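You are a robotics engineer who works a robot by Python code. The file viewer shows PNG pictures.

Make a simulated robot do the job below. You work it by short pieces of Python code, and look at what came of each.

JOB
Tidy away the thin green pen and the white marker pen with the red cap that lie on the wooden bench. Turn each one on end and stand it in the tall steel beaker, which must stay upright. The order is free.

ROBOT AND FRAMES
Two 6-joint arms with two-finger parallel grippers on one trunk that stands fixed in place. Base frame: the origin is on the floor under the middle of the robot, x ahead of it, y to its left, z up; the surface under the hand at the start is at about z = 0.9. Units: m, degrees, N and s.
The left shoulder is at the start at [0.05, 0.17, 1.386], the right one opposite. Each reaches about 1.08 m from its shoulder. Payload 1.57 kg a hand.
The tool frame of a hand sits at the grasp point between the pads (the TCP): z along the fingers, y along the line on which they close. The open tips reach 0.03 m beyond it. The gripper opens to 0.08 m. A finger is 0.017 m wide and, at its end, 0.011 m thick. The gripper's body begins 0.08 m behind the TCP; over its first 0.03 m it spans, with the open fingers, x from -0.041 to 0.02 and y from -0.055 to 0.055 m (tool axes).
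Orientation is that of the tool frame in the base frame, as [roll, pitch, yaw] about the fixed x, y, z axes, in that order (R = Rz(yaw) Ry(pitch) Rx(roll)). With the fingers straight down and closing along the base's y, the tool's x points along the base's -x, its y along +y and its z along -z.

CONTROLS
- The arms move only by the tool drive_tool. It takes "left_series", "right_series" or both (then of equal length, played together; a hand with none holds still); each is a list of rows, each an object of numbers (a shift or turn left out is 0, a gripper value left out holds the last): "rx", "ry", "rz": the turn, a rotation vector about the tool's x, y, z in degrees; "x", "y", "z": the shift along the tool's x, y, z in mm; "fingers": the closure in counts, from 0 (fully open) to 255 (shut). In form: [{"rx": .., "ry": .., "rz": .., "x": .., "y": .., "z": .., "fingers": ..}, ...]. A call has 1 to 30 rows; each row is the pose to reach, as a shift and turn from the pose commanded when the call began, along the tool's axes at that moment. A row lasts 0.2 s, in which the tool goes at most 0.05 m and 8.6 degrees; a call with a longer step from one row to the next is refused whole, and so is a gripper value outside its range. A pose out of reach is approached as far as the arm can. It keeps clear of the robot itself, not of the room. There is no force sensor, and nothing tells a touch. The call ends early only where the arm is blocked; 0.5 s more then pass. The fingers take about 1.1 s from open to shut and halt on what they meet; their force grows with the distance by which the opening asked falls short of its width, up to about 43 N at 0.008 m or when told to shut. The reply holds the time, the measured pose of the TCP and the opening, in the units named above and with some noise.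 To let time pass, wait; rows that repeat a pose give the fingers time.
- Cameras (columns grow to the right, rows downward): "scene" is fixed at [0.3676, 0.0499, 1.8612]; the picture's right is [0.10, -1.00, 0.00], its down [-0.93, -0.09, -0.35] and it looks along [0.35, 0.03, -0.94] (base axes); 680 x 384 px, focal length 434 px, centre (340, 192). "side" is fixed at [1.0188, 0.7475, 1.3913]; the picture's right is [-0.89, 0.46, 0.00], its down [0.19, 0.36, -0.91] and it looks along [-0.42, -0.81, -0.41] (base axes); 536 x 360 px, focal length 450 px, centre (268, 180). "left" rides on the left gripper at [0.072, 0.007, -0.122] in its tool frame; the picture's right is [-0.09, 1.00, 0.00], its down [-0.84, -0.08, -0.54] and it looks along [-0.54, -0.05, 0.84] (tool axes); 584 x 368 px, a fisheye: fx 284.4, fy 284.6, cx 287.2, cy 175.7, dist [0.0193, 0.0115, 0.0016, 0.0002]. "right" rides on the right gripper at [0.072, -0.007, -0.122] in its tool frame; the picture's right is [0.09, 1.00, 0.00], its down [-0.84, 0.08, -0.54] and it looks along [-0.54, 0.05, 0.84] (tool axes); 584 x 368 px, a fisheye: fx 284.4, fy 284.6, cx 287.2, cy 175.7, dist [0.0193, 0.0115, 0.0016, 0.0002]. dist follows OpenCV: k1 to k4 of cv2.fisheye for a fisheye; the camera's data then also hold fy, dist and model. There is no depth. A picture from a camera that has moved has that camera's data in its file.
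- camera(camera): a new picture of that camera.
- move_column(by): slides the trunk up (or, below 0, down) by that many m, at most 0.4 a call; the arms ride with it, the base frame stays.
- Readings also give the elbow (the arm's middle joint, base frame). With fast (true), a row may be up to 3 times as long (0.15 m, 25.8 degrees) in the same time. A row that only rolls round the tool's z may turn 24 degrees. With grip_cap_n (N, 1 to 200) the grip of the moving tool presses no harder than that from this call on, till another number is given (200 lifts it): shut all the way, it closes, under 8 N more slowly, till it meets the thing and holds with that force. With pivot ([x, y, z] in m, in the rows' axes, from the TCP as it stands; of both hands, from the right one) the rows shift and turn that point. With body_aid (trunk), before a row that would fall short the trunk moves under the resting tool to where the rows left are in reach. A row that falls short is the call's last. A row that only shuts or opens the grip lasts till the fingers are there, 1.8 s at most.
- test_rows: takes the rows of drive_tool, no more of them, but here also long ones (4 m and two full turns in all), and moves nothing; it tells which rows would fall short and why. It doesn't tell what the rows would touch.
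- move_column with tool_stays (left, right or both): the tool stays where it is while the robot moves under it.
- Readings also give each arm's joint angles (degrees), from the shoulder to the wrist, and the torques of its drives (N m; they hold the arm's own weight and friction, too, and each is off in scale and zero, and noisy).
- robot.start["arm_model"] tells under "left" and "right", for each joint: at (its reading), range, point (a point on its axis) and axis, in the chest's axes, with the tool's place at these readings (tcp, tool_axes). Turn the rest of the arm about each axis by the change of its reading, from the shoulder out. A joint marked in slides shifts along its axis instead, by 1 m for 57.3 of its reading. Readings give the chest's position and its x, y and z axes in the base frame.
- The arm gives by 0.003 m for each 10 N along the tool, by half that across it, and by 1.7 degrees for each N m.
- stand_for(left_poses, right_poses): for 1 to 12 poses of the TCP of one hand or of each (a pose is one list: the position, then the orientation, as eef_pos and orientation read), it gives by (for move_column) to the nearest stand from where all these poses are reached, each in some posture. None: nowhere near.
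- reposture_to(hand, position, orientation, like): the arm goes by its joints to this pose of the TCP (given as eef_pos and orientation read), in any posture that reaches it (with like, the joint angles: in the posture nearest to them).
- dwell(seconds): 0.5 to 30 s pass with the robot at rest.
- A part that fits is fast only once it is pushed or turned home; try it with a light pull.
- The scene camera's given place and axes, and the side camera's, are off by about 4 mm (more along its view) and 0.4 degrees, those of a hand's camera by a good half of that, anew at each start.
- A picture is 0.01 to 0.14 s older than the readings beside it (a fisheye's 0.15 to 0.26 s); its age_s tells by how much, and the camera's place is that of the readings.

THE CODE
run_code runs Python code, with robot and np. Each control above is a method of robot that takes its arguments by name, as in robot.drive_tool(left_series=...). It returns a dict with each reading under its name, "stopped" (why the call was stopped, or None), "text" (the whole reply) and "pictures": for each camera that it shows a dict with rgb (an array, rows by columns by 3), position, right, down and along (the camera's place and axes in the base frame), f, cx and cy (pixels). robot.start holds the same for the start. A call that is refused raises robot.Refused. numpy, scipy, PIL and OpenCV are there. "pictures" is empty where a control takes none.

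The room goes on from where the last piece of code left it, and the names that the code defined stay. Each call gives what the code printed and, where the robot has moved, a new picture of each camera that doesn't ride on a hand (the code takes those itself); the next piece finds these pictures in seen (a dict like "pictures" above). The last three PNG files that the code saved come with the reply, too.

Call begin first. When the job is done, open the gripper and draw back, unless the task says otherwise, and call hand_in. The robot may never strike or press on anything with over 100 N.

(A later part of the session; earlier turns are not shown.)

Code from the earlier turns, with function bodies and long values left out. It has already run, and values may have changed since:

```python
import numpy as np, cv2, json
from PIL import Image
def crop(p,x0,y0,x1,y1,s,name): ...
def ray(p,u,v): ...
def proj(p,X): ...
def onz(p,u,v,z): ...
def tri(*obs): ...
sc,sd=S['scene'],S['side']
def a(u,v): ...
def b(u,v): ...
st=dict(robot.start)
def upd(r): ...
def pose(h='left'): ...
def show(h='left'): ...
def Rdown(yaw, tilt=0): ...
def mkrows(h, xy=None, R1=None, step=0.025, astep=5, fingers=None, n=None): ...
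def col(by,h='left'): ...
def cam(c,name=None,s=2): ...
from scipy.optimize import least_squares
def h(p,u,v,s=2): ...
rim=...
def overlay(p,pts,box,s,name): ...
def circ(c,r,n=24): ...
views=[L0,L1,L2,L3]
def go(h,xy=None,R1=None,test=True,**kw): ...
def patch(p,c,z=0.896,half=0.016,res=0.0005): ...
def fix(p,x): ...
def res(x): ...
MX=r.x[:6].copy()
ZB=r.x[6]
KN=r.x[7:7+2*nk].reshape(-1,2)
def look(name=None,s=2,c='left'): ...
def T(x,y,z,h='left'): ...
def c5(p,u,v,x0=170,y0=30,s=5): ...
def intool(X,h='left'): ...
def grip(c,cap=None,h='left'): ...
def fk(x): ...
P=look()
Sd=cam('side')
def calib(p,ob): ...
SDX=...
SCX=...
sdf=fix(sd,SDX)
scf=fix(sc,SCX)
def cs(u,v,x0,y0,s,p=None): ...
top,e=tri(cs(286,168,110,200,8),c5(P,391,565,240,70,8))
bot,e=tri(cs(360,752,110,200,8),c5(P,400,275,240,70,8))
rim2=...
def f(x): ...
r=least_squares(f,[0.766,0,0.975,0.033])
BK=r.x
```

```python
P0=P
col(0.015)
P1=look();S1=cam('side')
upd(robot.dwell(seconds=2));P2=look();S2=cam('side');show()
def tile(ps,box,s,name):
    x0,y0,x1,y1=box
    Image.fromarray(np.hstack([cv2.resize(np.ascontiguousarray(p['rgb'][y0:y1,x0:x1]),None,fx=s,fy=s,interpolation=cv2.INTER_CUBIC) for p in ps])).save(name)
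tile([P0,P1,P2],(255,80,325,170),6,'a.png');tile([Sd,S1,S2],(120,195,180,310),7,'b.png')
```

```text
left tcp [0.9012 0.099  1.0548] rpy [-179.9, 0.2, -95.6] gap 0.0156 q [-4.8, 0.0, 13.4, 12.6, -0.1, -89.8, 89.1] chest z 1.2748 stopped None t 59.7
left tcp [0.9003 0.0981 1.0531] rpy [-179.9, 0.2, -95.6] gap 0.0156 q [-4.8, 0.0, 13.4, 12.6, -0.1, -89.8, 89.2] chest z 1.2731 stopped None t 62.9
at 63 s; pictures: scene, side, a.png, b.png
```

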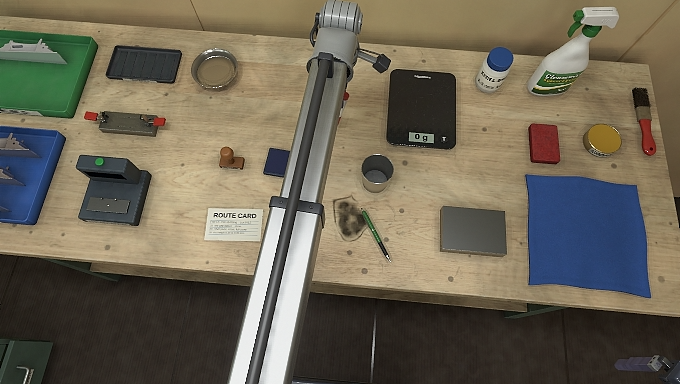

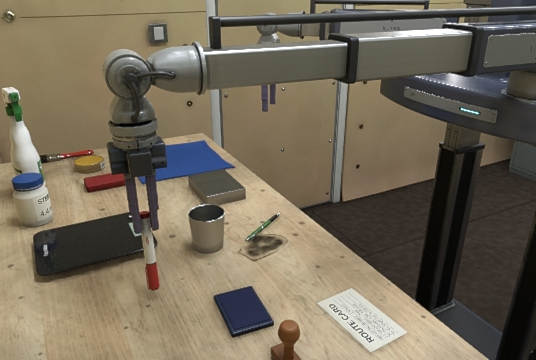

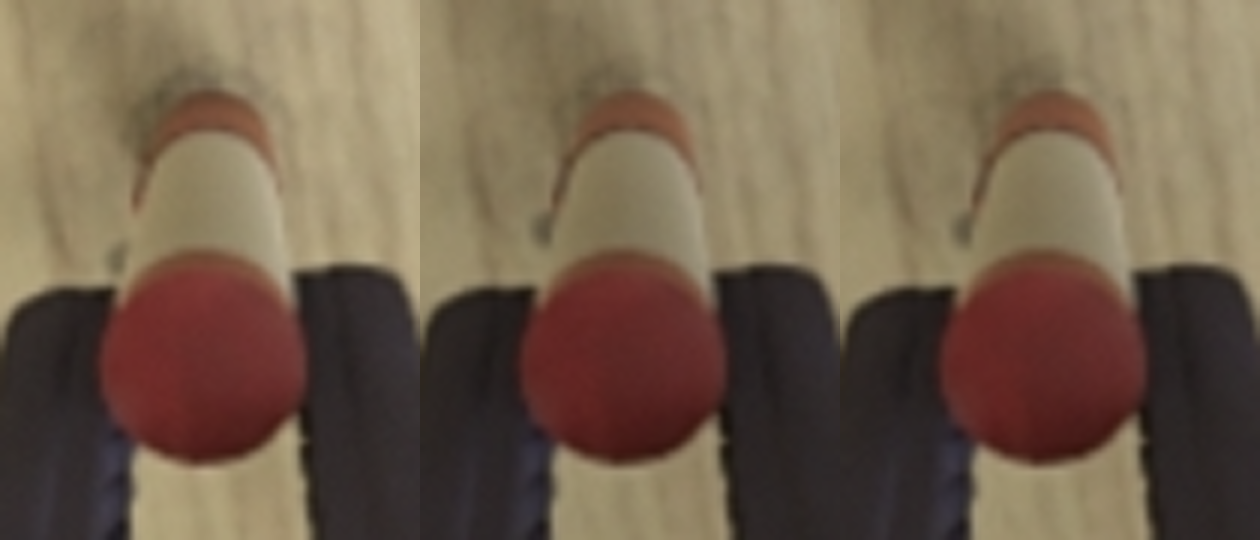

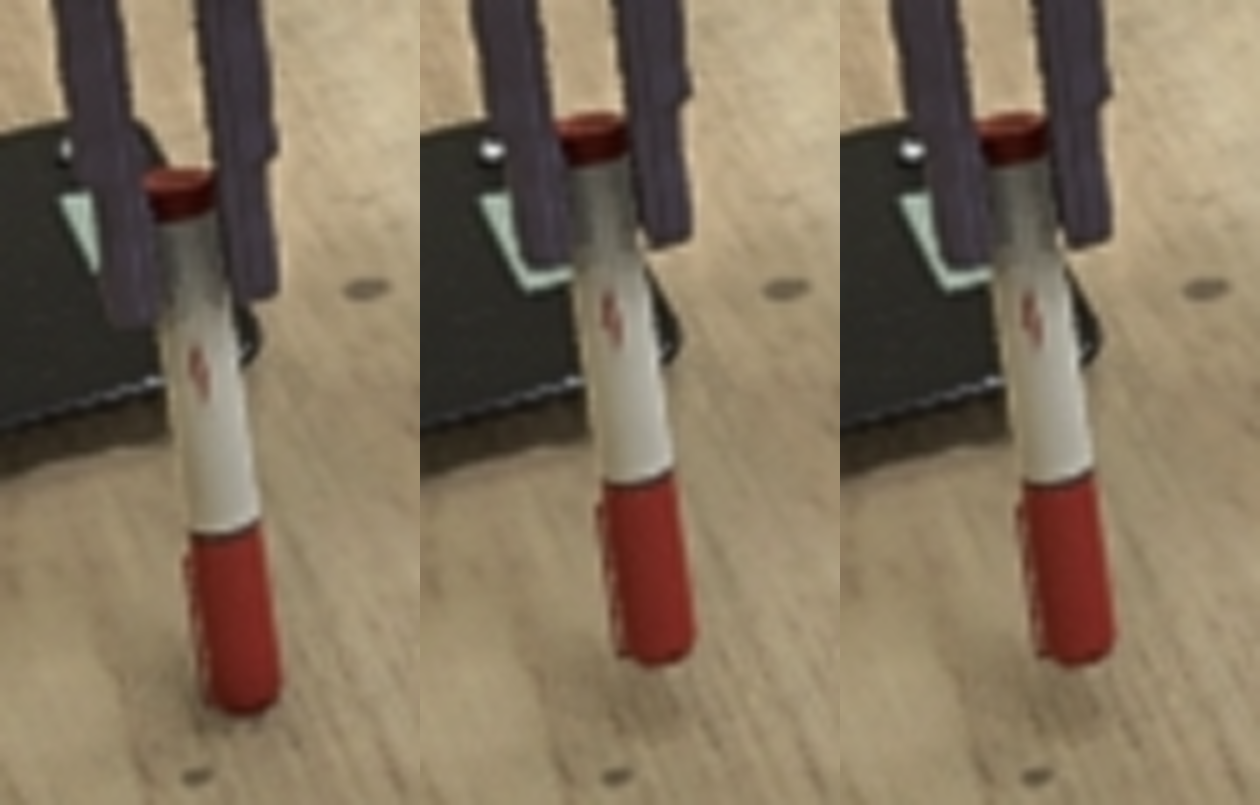

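```python
MB=np.array([-0.014,0,0.141]);MT=np.array([0.010,0,0.008])
col(0.09)
hd=305
Rm=Rdown(hd,-10)
u=np.array([np.cos(np.radians(hd)),np.sin(np.radians(hd))])
tgt=BK[:2]-0.009*u-Rm.apply(MB)[:2]
print('tgt',tgt,'axis',Rm.apply(MT-MB)/np.linalg.norm(MT-MB))
go('left',tgt,Rm,step=0.009,astep=2.5)
P=look();show();print('bottom',T(*MB))
Sd=fix(cam('side'),SDX)
pts=np.r_[circ(BK[:3],BK[3]),[T(*MB),T(*MT)]]
overlay(Sd,pts,(150,110,270,270),6,'a.png');overlay(P,pts,(210,40,370,200),6,'b.png')
```

```text
left tcp [0.9012 0.0982 1.143 ] rpy [-179.9, 0.2, -95.6] gap 0.0156 q [-4.8, 0.0, 13.4, 12.6, -0.1, -89.8, 89.2] chest z 1.3624 stopped None t 64.6
tgt [ 0.7815 -0.0199] axis [ 0.1983 -0.2832  0.9383]
left tcp [ 0.781  -0.02    1.1464] rpy [-179.9, 9.3, -55.4] gap 0.0156 q [-16.1, 0.0, 11.3, 10.6, -5.9, -97.3, 140.5] chest z 1.3625 stopped None t 70.7
  >> ["left joints allow a turn about the tool's z of: [310.0, -30.0]"]
left tcp [ 0.7811 -0.02    1.1464] rpy [-179.9, 9.3, -55.4] gap 0.0156 q [-16.1, 0.0, 11.3, 10.6, -5.9, -97.3, 140.5] chest z 1.3625 stopped None t 71.3
bottom [0.7605 0.0103 1.0095]
at 71 s; pictures: scene, side, a.png, b.png
```

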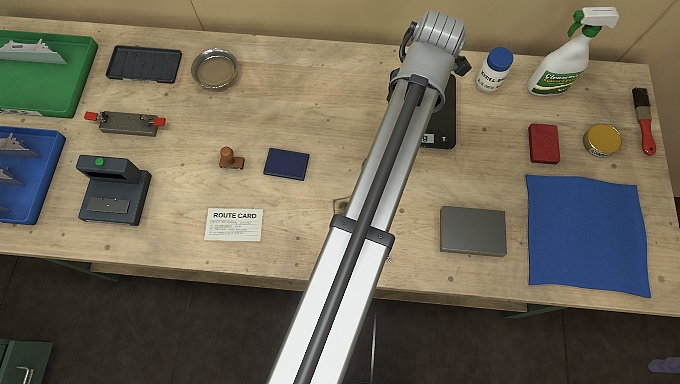

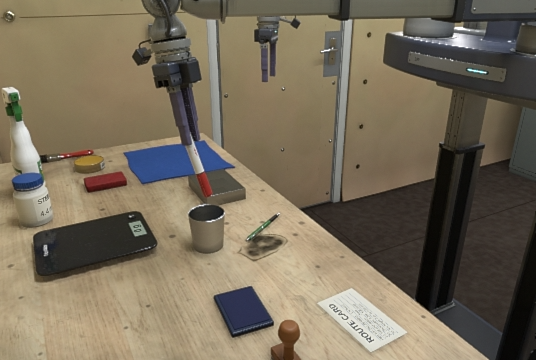

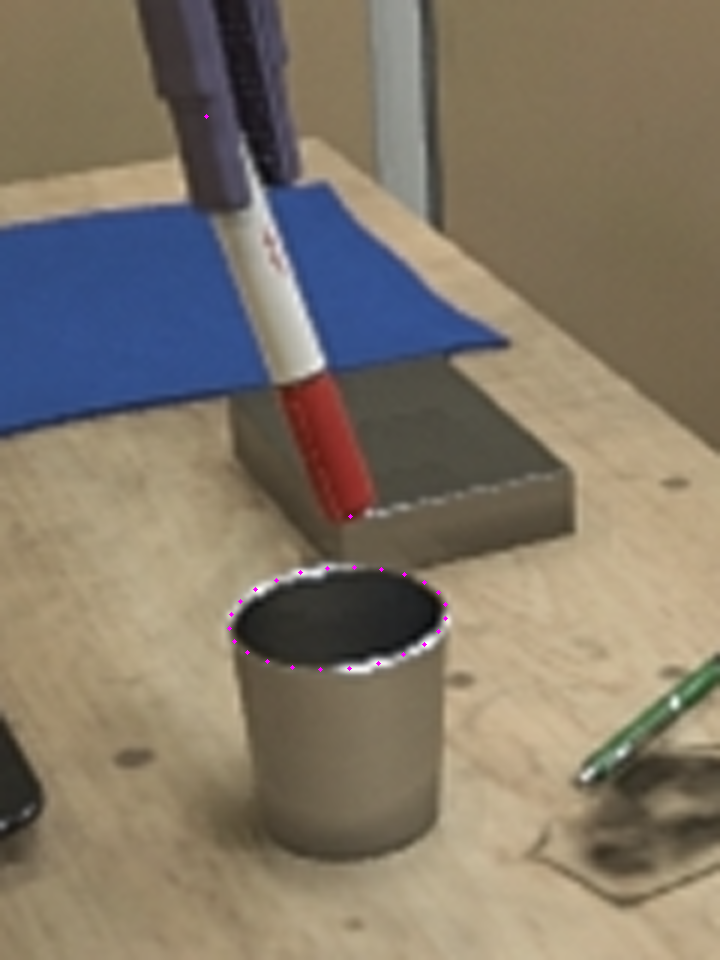

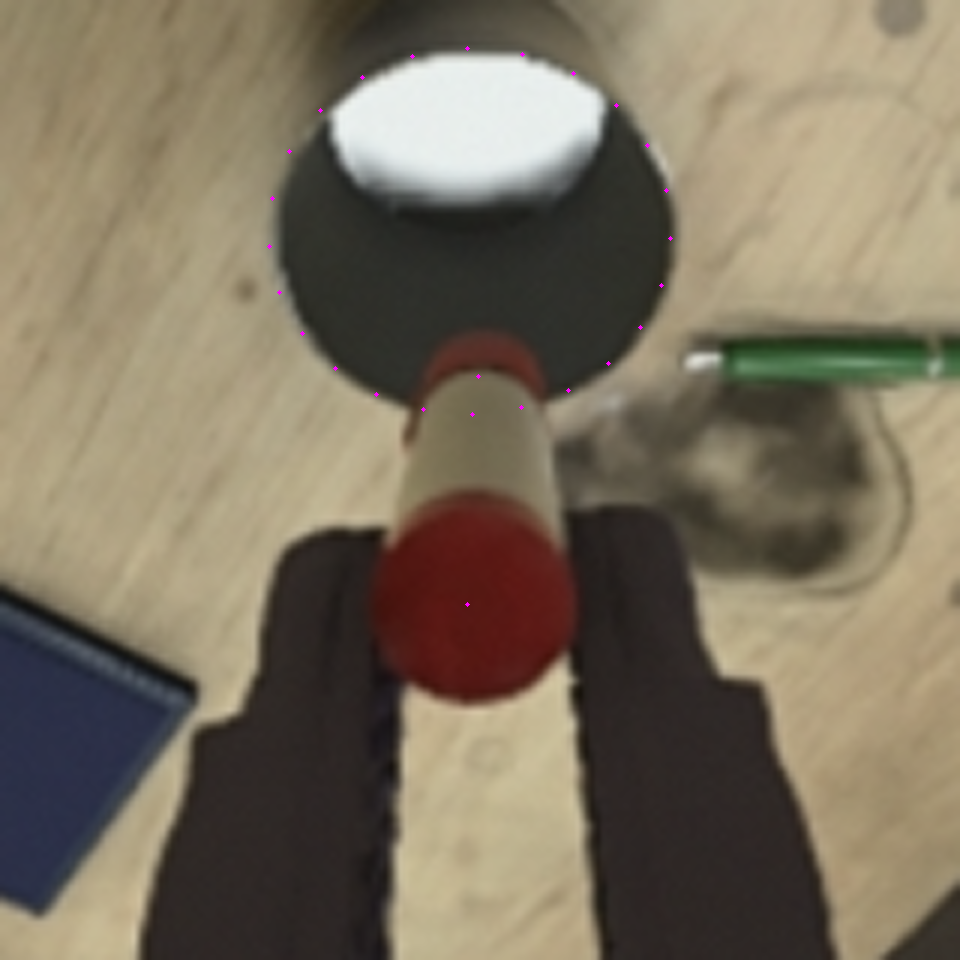

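```python
col(-0.055);P1=look();S1=fix(cam('side'),SDX);print(T(*MB))
col(-0.043);P2=look();S2=fix(cam('side'),SDX);show();print(T(*MB))
tile([P1,P2],(215,30,365,200),4,'a.png');tile([S1,S2],(165,140,250,260),7,'b.png')
```

```text
left tcp [ 0.7803 -0.0198  1.0902] rpy [-179.9, 9.4, -55.4] gap 0.0156 q [-16.1, 0.0, 11.3, 10.6, -5.9, -97.4, 140.5] chest z 1.3084 stopped None t 72.6
[0.7597 0.0106 0.9533]
left tcp [ 0.7814 -0.018   1.0485] rpy [-179.9, 9.3, -55.4] gap 0.0156 q [-16.2, 0.0, 11.3, 10.6, -5.9, -97.3, 140.5] chest z 1.2661 stopped None t 74.4
left tcp [ 0.7815 -0.0182  1.0484] rpy [-179.9, 9.3, -55.4] gap 0.0156 q [-16.2, 0.0, 11.3, 10.6, -5.9, -97.3, 140.5] chest z 1.266 stopped None t 75.0
[0.7609 0.0121 0.9115]
at 75 s; pictures: scene, side, a.png, b.png
```

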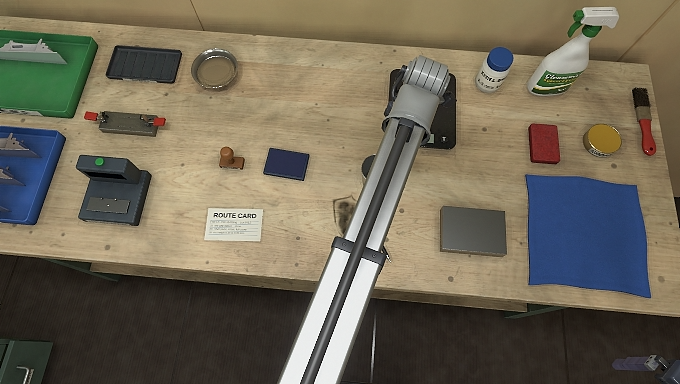

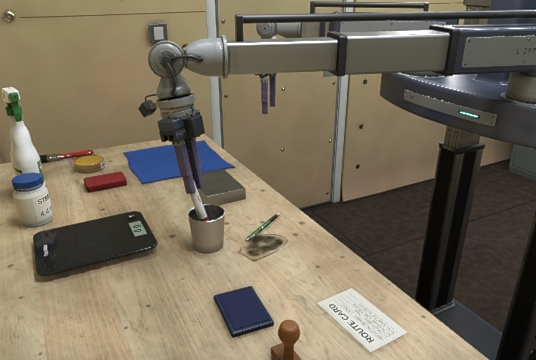

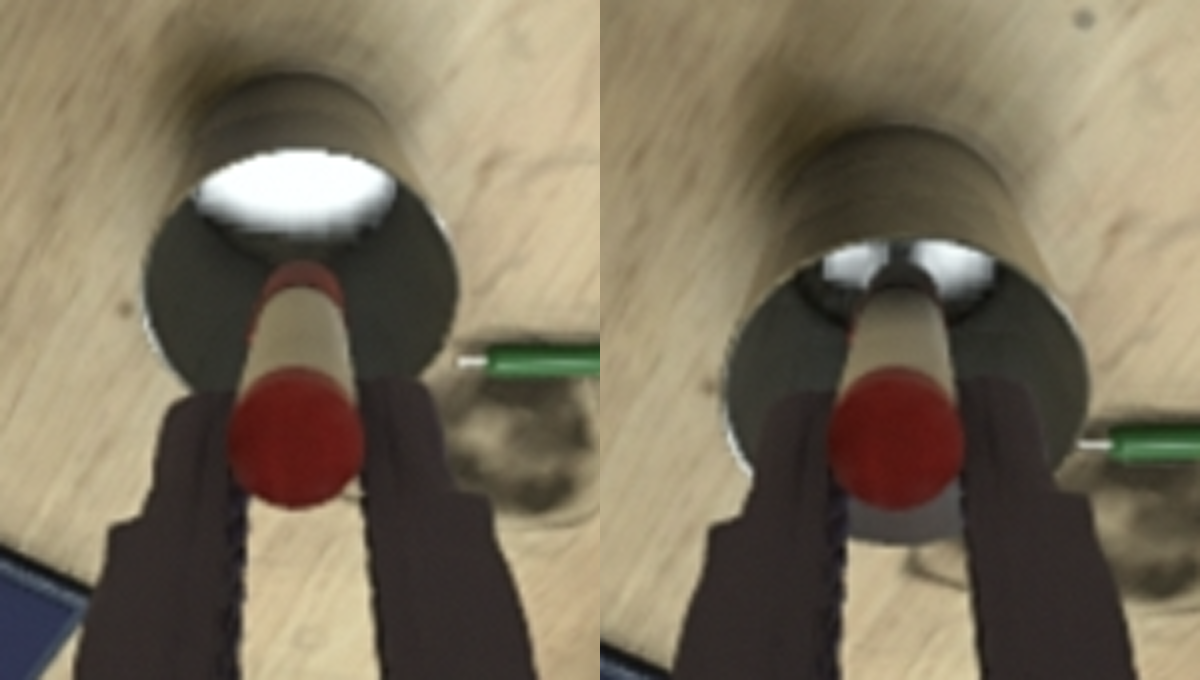

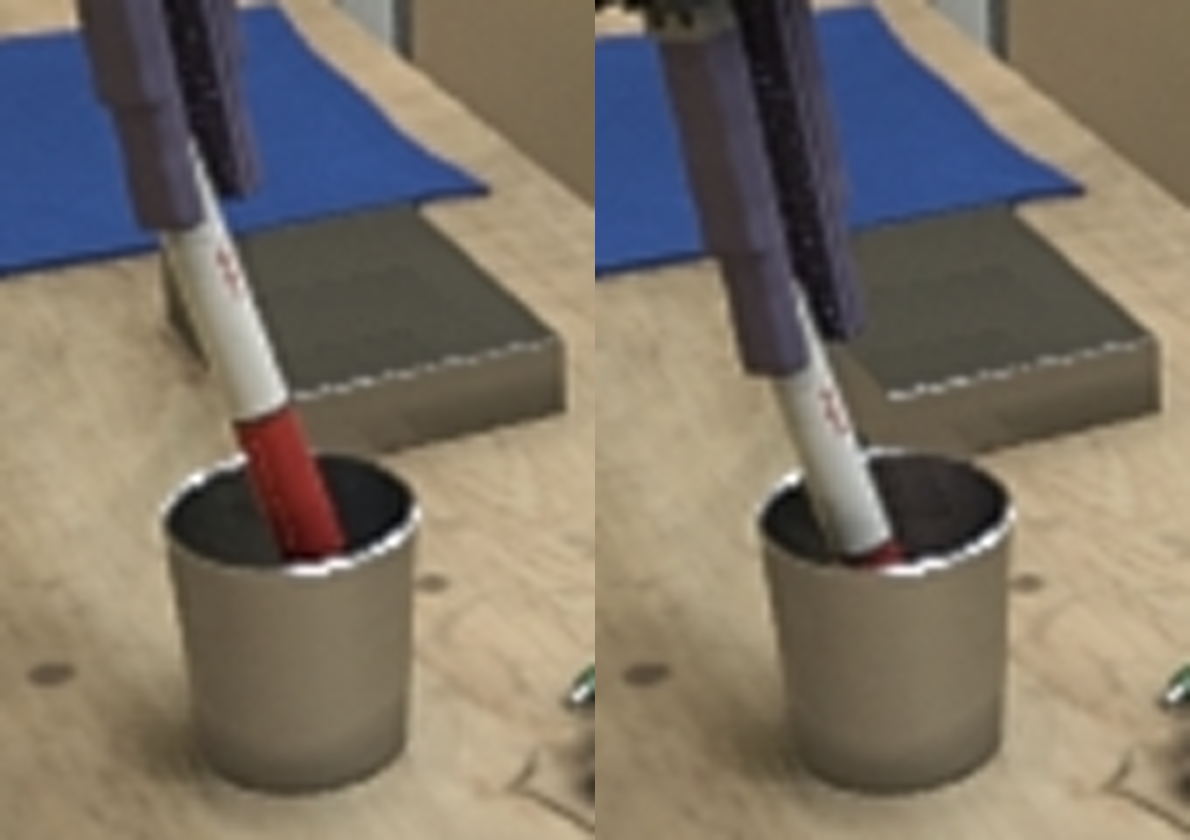

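```python
go('left',tgt+0.004*u,Rm,n=4)
col(-0.009);P1=look();S1=fix(cam('side'),SDX);print(T(*MB))
r=upd(robot.drive_tool(left_series=[{'fingers':c} for c in (205,195,185,170,155)]));show()
upd(robot.dwell(seconds=1));P2=look();S2=fix(cam('side'),SDX);show()
tile([P1,P2],(215,30,365,200),4,'a.png');tile([S1,S2],(165,140,250,260),7,'b.png')
```

```text
left tcp [ 0.7833 -0.0239  1.0486] rpy [179.7, 10.2, -54.7] gap 0.0156 q [-16.5, 0.0, 11.5, 10.8, -6.1, -98.1, 141.2] chest z 1.266 stopped None t 76.0
  >> ["left joints allow a turn about the tool's z of: [310.0, -30.0]"]
left tcp [ 0.7826 -0.0235  1.0407] rpy [179.7, 10.2, -54.7] gap 0.0156 q [-16.5, 0.0, 11.5, 10.8, -6.1, -98.1, 141.2] chest z 1.2573 stopped None t 76.8
[0.7596 0.0078 0.9044]
left tcp [ 0.7827 -0.0236  1.0408] rpy [179.7, 10.2, -54.8] gap 0.0319 q [-16.5, 0.0, 11.5, 10.8, -6.2, -98.2, 141.3] chest z 1.2573 stopped None t 78.7
left tcp [ 0.7826 -0.0237  1.0408] rpy [179.7, 10.2, -54.8] gap 0.0319 q [-16.5, 0.0, 11.5, 10.8, -6.2, -98.2, 141.3] chest z 1.2573 stopped None t 80.3
at 80 s; pictures: scene, side, a.png, b.png
```

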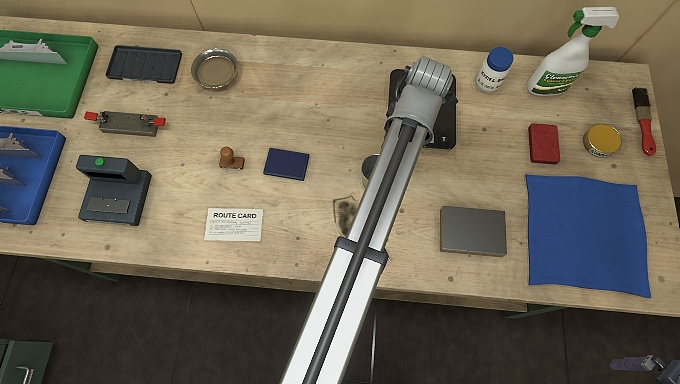

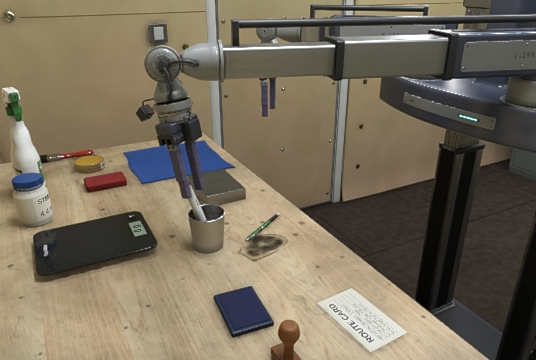

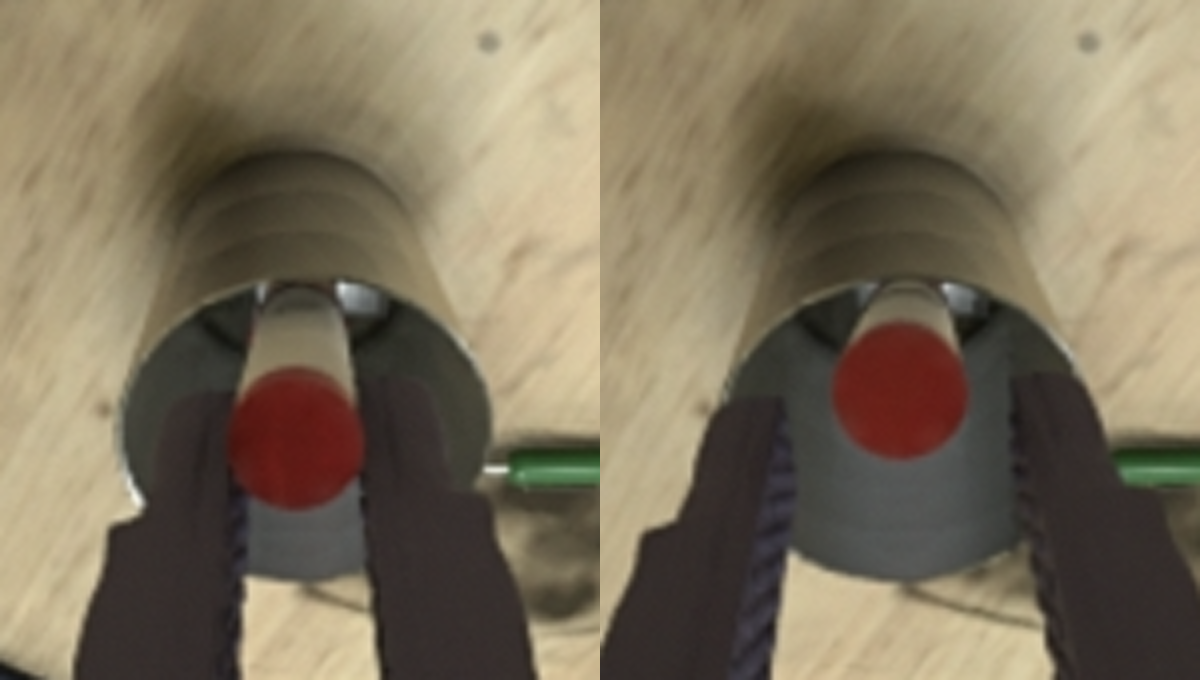

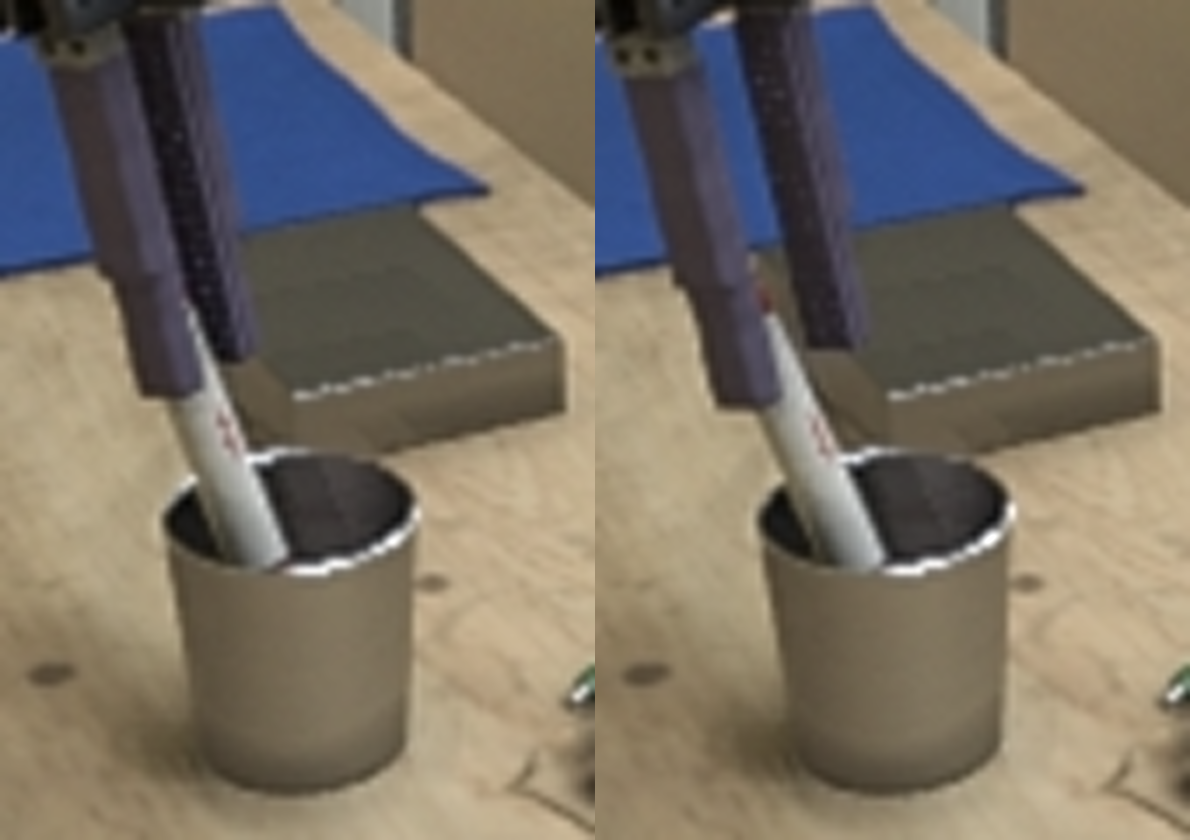

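```python
col(0.09)
go('left',(0.70,0.02),Rdown(220),astep=4.5)
PA=look('a.png')
go('left',(0.68,0.02),Rdown(125),astep=5)
PB=look()
go('left',(0.665,0.015),Rdown(31.6),astep=5)
PC=look('b.png')
```

```text
left tcp [ 0.7844 -0.0236  1.129 ] rpy [179.8, 10.3, -54.8] gap 0.0319 q [-16.5, 0.0, 11.5, 10.8, -6.2, -98.2, 141.3] chest z 1.346 stopped None t 82.0
left tcp [0.6991 0.0192 1.1267] rpy [179.9, 0.3, -140.0] gap 0.0319 q [-13.2, 0.0, 7.9, 7.2, -0.3, -89.9, 53.2] chest z 1.3465 stopped None t 88.1
  >> ["left joints allow a turn about the tool's z of: [220.0, -120.0]"]
left tcp [0.6789 0.0211 1.1266] rpy [180.0, -0.1, 125.1] gap 0.0319 q [-13.3, 0.0, 7.4, 6.7, 0.0, -90.1, -41.6] chest z 1.3465 stopped None t 95.0
  >> ["left joints allow a turn about the tool's z of: [130.0, -210.0]"]
left tcp [0.6664 0.014  1.1267] rpy [-180.0, 0.2, 31.4] gap 0.0319 q [-14.1, 0.0, 7.0, 6.4, 0.1, -90.2, -134.4] chest z 1.3465 stopped None t 101.5
  >> ["left joints allow a turn about the tool's z of: [30.0, -300.0]"]
at 102 s; pictures: scene, side, a.png, b.png
```

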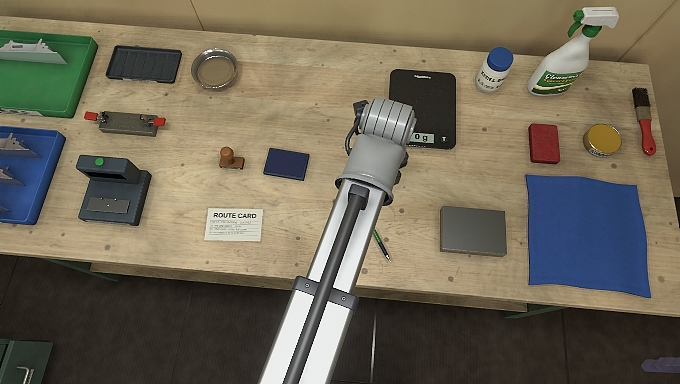

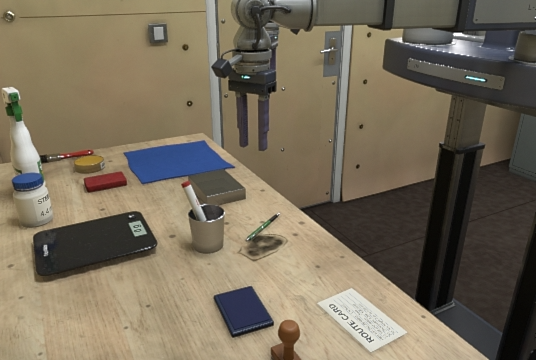

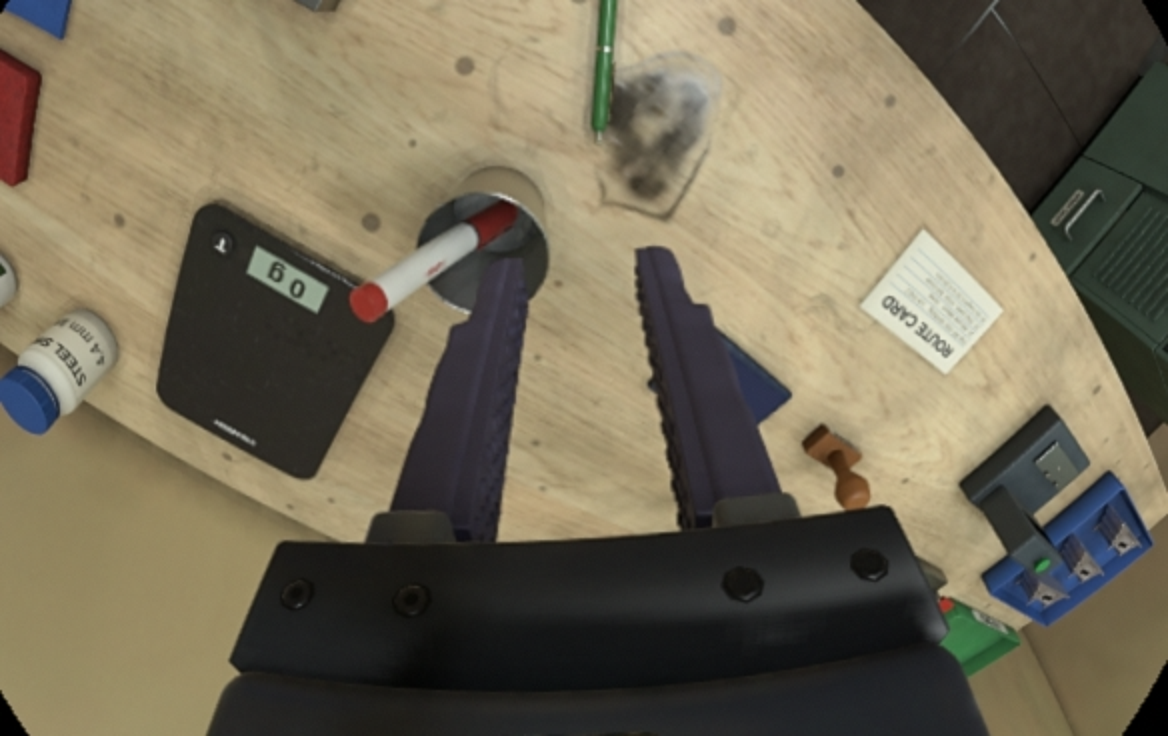

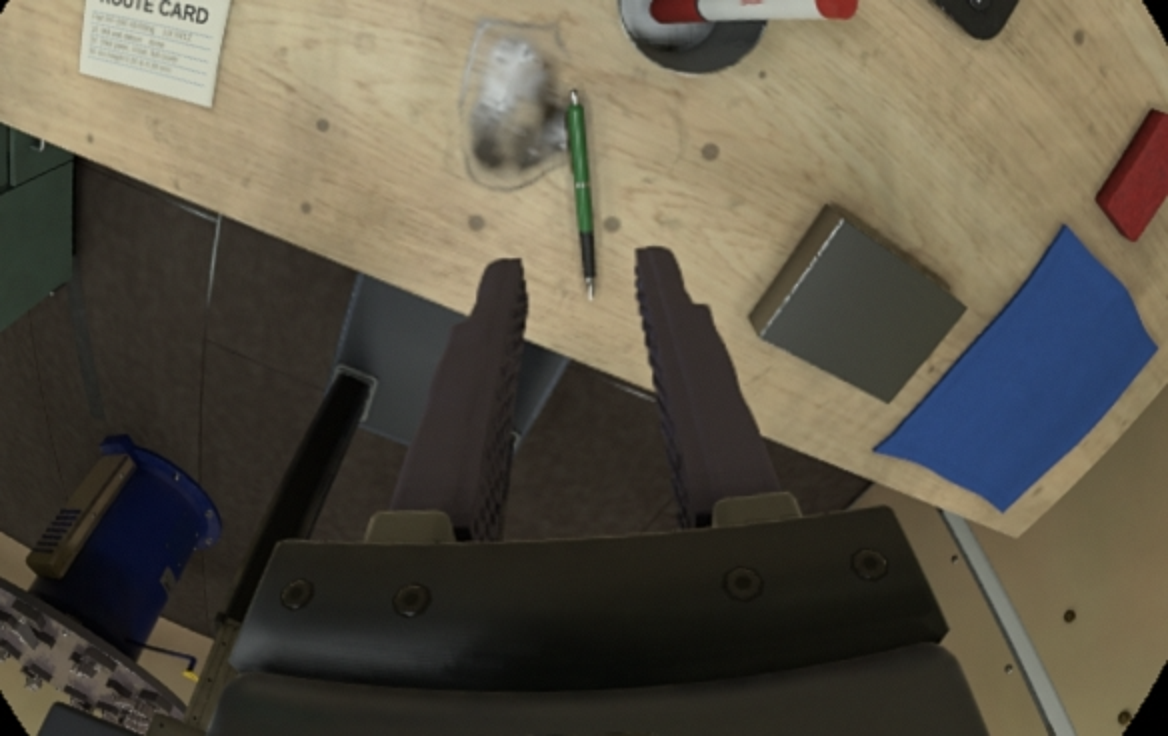

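```python
col(-0.10);P1=look()
col(-0.065);P=look('b.png');show()
overlay(P,[T(0,0,pose()[0][2]-ZB-0.005)],(235,60,345,275),5,'a.png')
```

```text
left tcp [0.6652 0.0137 1.0262] rpy [-180.0, 0.2, 31.4] gap 0.0319 q [-14.1, 0.0, 7.0, 6.4, 0.1, -90.2, -134.4] chest z 1.2461 stopped None t 103.8
left tcp [0.6656 0.0144 0.9625] rpy [-180.0, 0.2, 31.4] gap 0.0319 q [-14.1, 0.0, 7.0, 6.4, 0.1, -90.2, -134.4] chest z 1.1825 stopped None t 105.8
left tcp [0.6657 0.0143 0.9624] rpy [-180.0, 0.2, 31.4] gap 0.0319 q [-14.1, 0.0, 7.0, 6.4, 0.1, -90.2, -134.4] chest z 1.1824 stopped None t 106.4
at 106 s; pictures: scene, side, b.png, a.png
```

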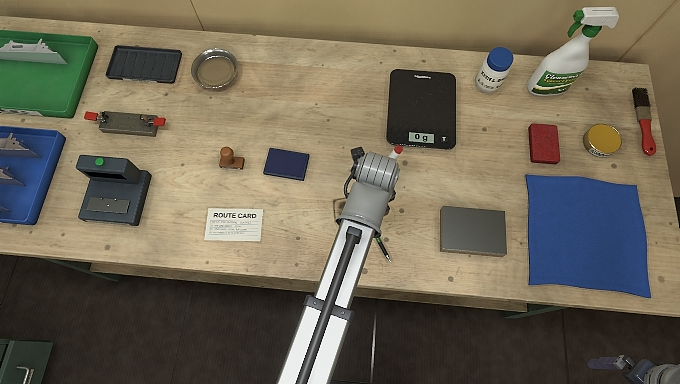

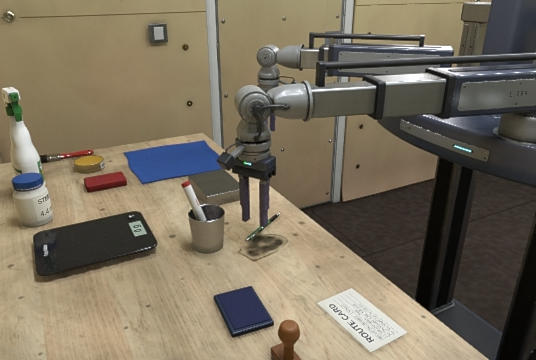

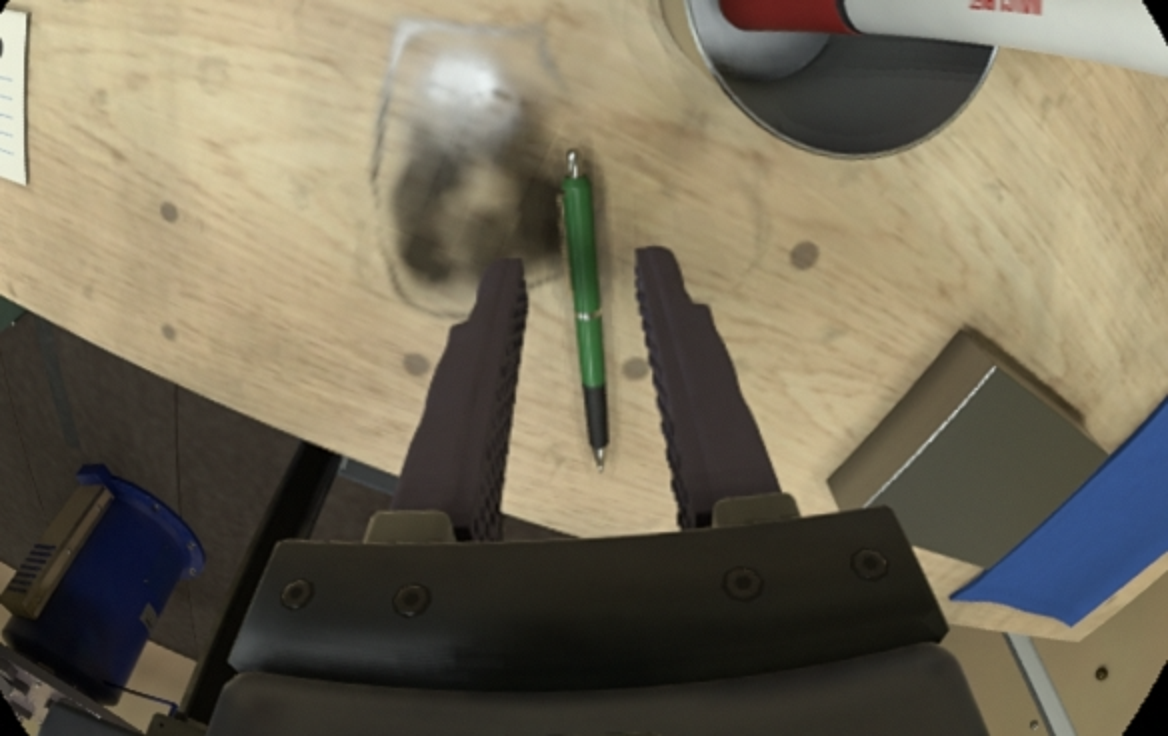

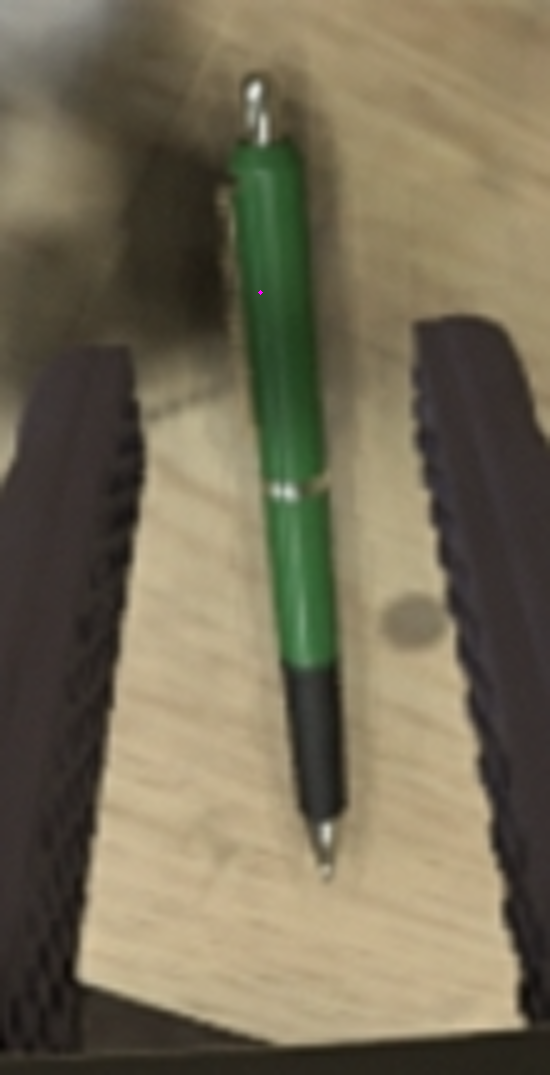

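```python
zz=ZB+0.005
cc=lambda u,v:onz(*c5(P,u,v,235,60,5),zz)
G0,G1,Gm=cc(256,73),cc(327,880),cc(295,487)
print(G0,G1,np.linalg.norm(G1-G0),intool(G0),intool(Gm),intool(G1),'dia',np.linalg.norm(cc(245,300)-cc(314,295)))
ob=[(1,804,255),(3,416,363),(9,169,212),(10,169,332),(12,635,368)]
def h_(p,u,v,s=2): return (p,(u+.5)/s-.5,(v+.5)/s-.5)
def fk(x):
    q=dict(P);q['position']=P['position']+x
    return np.ravel([proj(q,[*KN[k],ZB])[0]-np.array(h_(P,u,v)[1:]) for k,u,v in ob])
r=least_squares(fk,np.zeros(3));print('camera offset by knots',r.x,r.fun)
```

```text
[0.6929 0.028  0.9009] [ 0.5704 -0.045   0.9009] 0.14258216006133642 [0.0306 0.0025 0.0614] [-0.031   0.002   0.0616] [-0.112   0.001   0.0619] dia 0.009482505107288925
camera offset by knots [-0.0008  0.0036 -0.001 ] [ 0.3561 -0.4272  0.1894  0.223   0.3816 -0.7563  0.1286 -0.5303 -0.95    1.4568]
at 106 s; pictures: none, as the robot has not moved
```

```python
go('left',T(-0.004,0.001,0)[:2],Rdown(31.2),n=3)
col(-0.027);upd(robot.dwell(seconds=0.6));show()
col(1.148-st['chest position'][2]);P=look('b.png');show();print(st['left_joint torques'])
ob=None
crop(cam('side'),220,190,300,270,10,'a.png')
```

```text
left tcp [0.664  0.0108 0.9622] rpy [-180.0, -0.3, 31.4] gap 0.0319 q [-14.5, 0.0, 7.0, 6.4, -0.1, -89.7, -134.0] chest z 1.1824 stopped None t 107.2
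  >> ["left joints allow a turn about the tool's z of: [30.0, -300.0]"]
left tcp [0.6625 0.0104 0.9339] rpy [-180.0, -0.2, 31.5] gap 0.0319 q [-14.5, 0.0, 6.9, 6.3, -0.1, -89.7, -134.0] chest z 1.1543 stopped None t 108.3
left tcp [0.6626 0.0104 0.9334] rpy [-180.0, -0.2, 31.5] gap 0.0319 q [-14.5, 0.0, 6.9, 6.3, -0.1, -89.7, -134.0] chest z 1.1538 stopped None t 108.9
left tcp [0.6625 0.0106 0.9298] rpy [-179.9, -0.3, 31.5] gap 0.0316 q [-14.6, 0.0, 7.0, 6.4, -0.1, -89.8, -134.0] chest z 1.1495 stopped None t 109.5
left tcp [0.6626 0.0107 0.9298] rpy [180.0, -0.1, 31.5] gap 0.0316 q [-14.5, 0.0, 7.0, 6.4, 0.0, -89.9, -134.0] chest z 1.1495 stopped None t 110.1
[0.45, 0.05, -3.44, -3.54, -0.1, -0.59, -0.03]
at 110 s; pictures: scene, side, b.png, a.png
```

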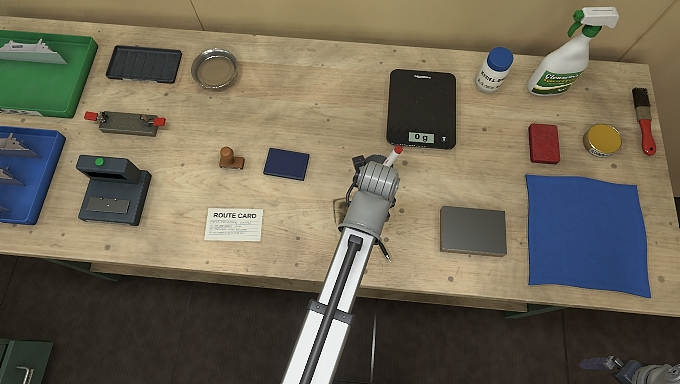

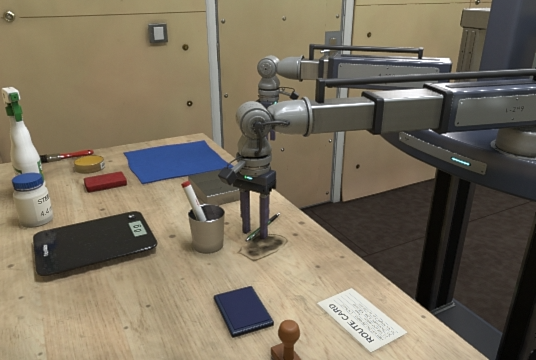

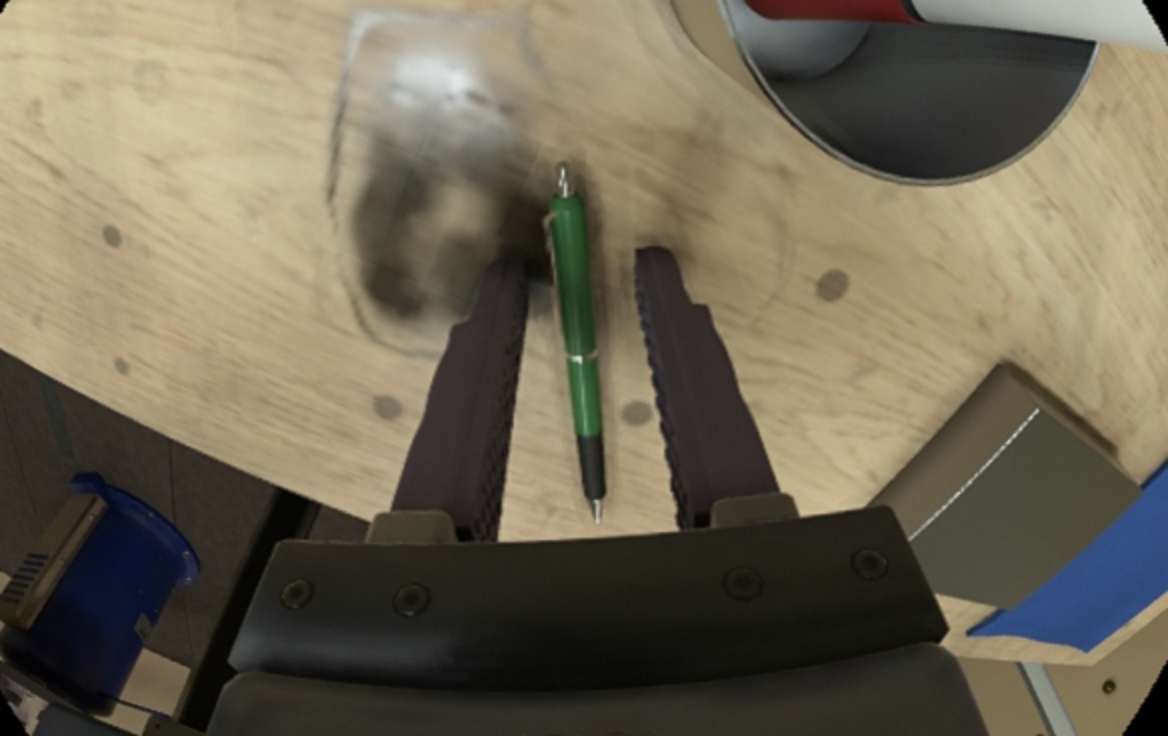

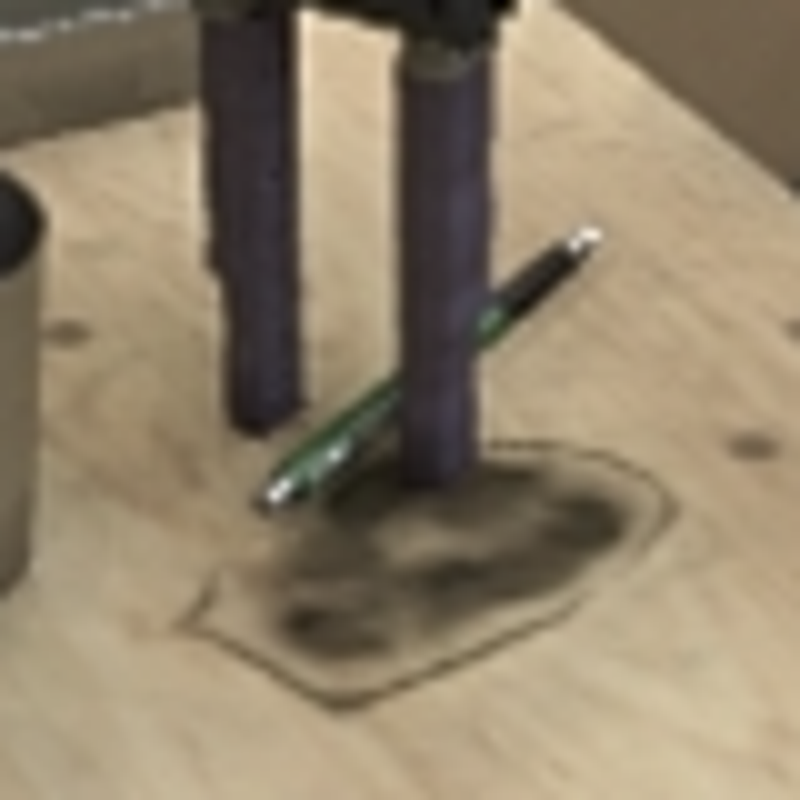

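```python
col(0.0015);upd(robot.dwell(seconds=0.6));show();print(st['left_joint torques'])
```

```text
left tcp [0.6627 0.0106 0.9298] rpy [180.0, -0.1, 31.5] gap 0.0316 q [-14.5, 0.0, 7.0, 6.4, 0.0, -89.9, -134.0] chest z 1.1496 stopped None t 110.8
left tcp [0.6621 0.0114 0.9305] rpy [179.9, -0.2, 31.5] gap 0.032 q [-14.5, 0.0, 6.9, 6.3, -0.1, -89.7, -134.0] chest z 1.1499 stopped None t 111.3
[0.02, 0.05, -0.16, -0.15, -0.02, 0.09, -0.02]
at 111 s; pictures: scene, side
```

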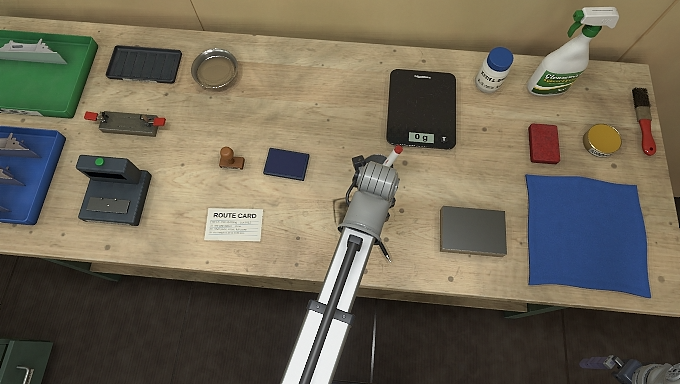

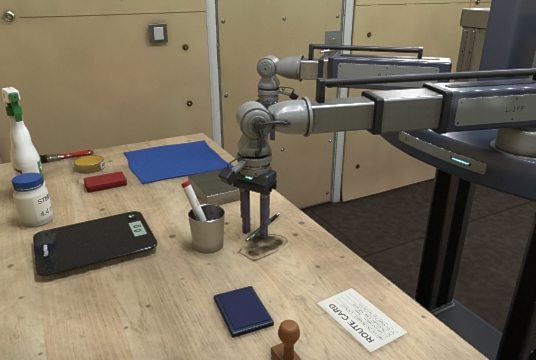

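```python
r=upd(robot.drive_tool(left_series=[{'fingers':c} for c in (175,190,205,215,225,240,255,255,255)],grip_cap_n=35));show()
P0=look();show();S0=cam('side')
col(0.02);P1=look();S1=cam('side')
upd(robot.dwell(seconds=1.5));P2=look();S2=cam('side');show()
tile([P0,P1,P2],(245,65,335,275),4,'a.png');tile([S0,S1,S2],(230,190,295,260),7,'b.png')
```

```text
left tcp [0.6621 0.0111 0.9306] rpy [179.6, -0.1, 31.5] gap 0.0104 q [-14.5, 0.0, 6.9, 6.3, 0.2, -89.6, -134.0] chest z 1.1499 stopped None t 113.8
left tcp [0.6621 0.0112 0.9306] rpy [179.6, -0.1, 31.5] gap 0.0104 q [-14.5, 0.0, 6.9, 6.3, 0.2, -89.6, -134.0] chest z 1.1499 stopped None t 114.3
left tcp [0.6633 0.0115 0.9492] rpy [179.6, -0.1, 31.5] gap 0.0104 q [-14.5, 0.0, 6.9, 6.3, 0.2, -89.6, -134.0] chest z 1.1708 stopped None t 115.3
left tcp [0.6632 0.0115 0.9492] rpy [179.6, -0.1, 31.5] gap 0.0104 q [-14.5, 0.0, 6.9, 6.3, 0.2, -89.6, -134.0] chest z 1.1708 stopped None t 118.0
at 118 s; pictures: scene, side, a.png, b.png
```

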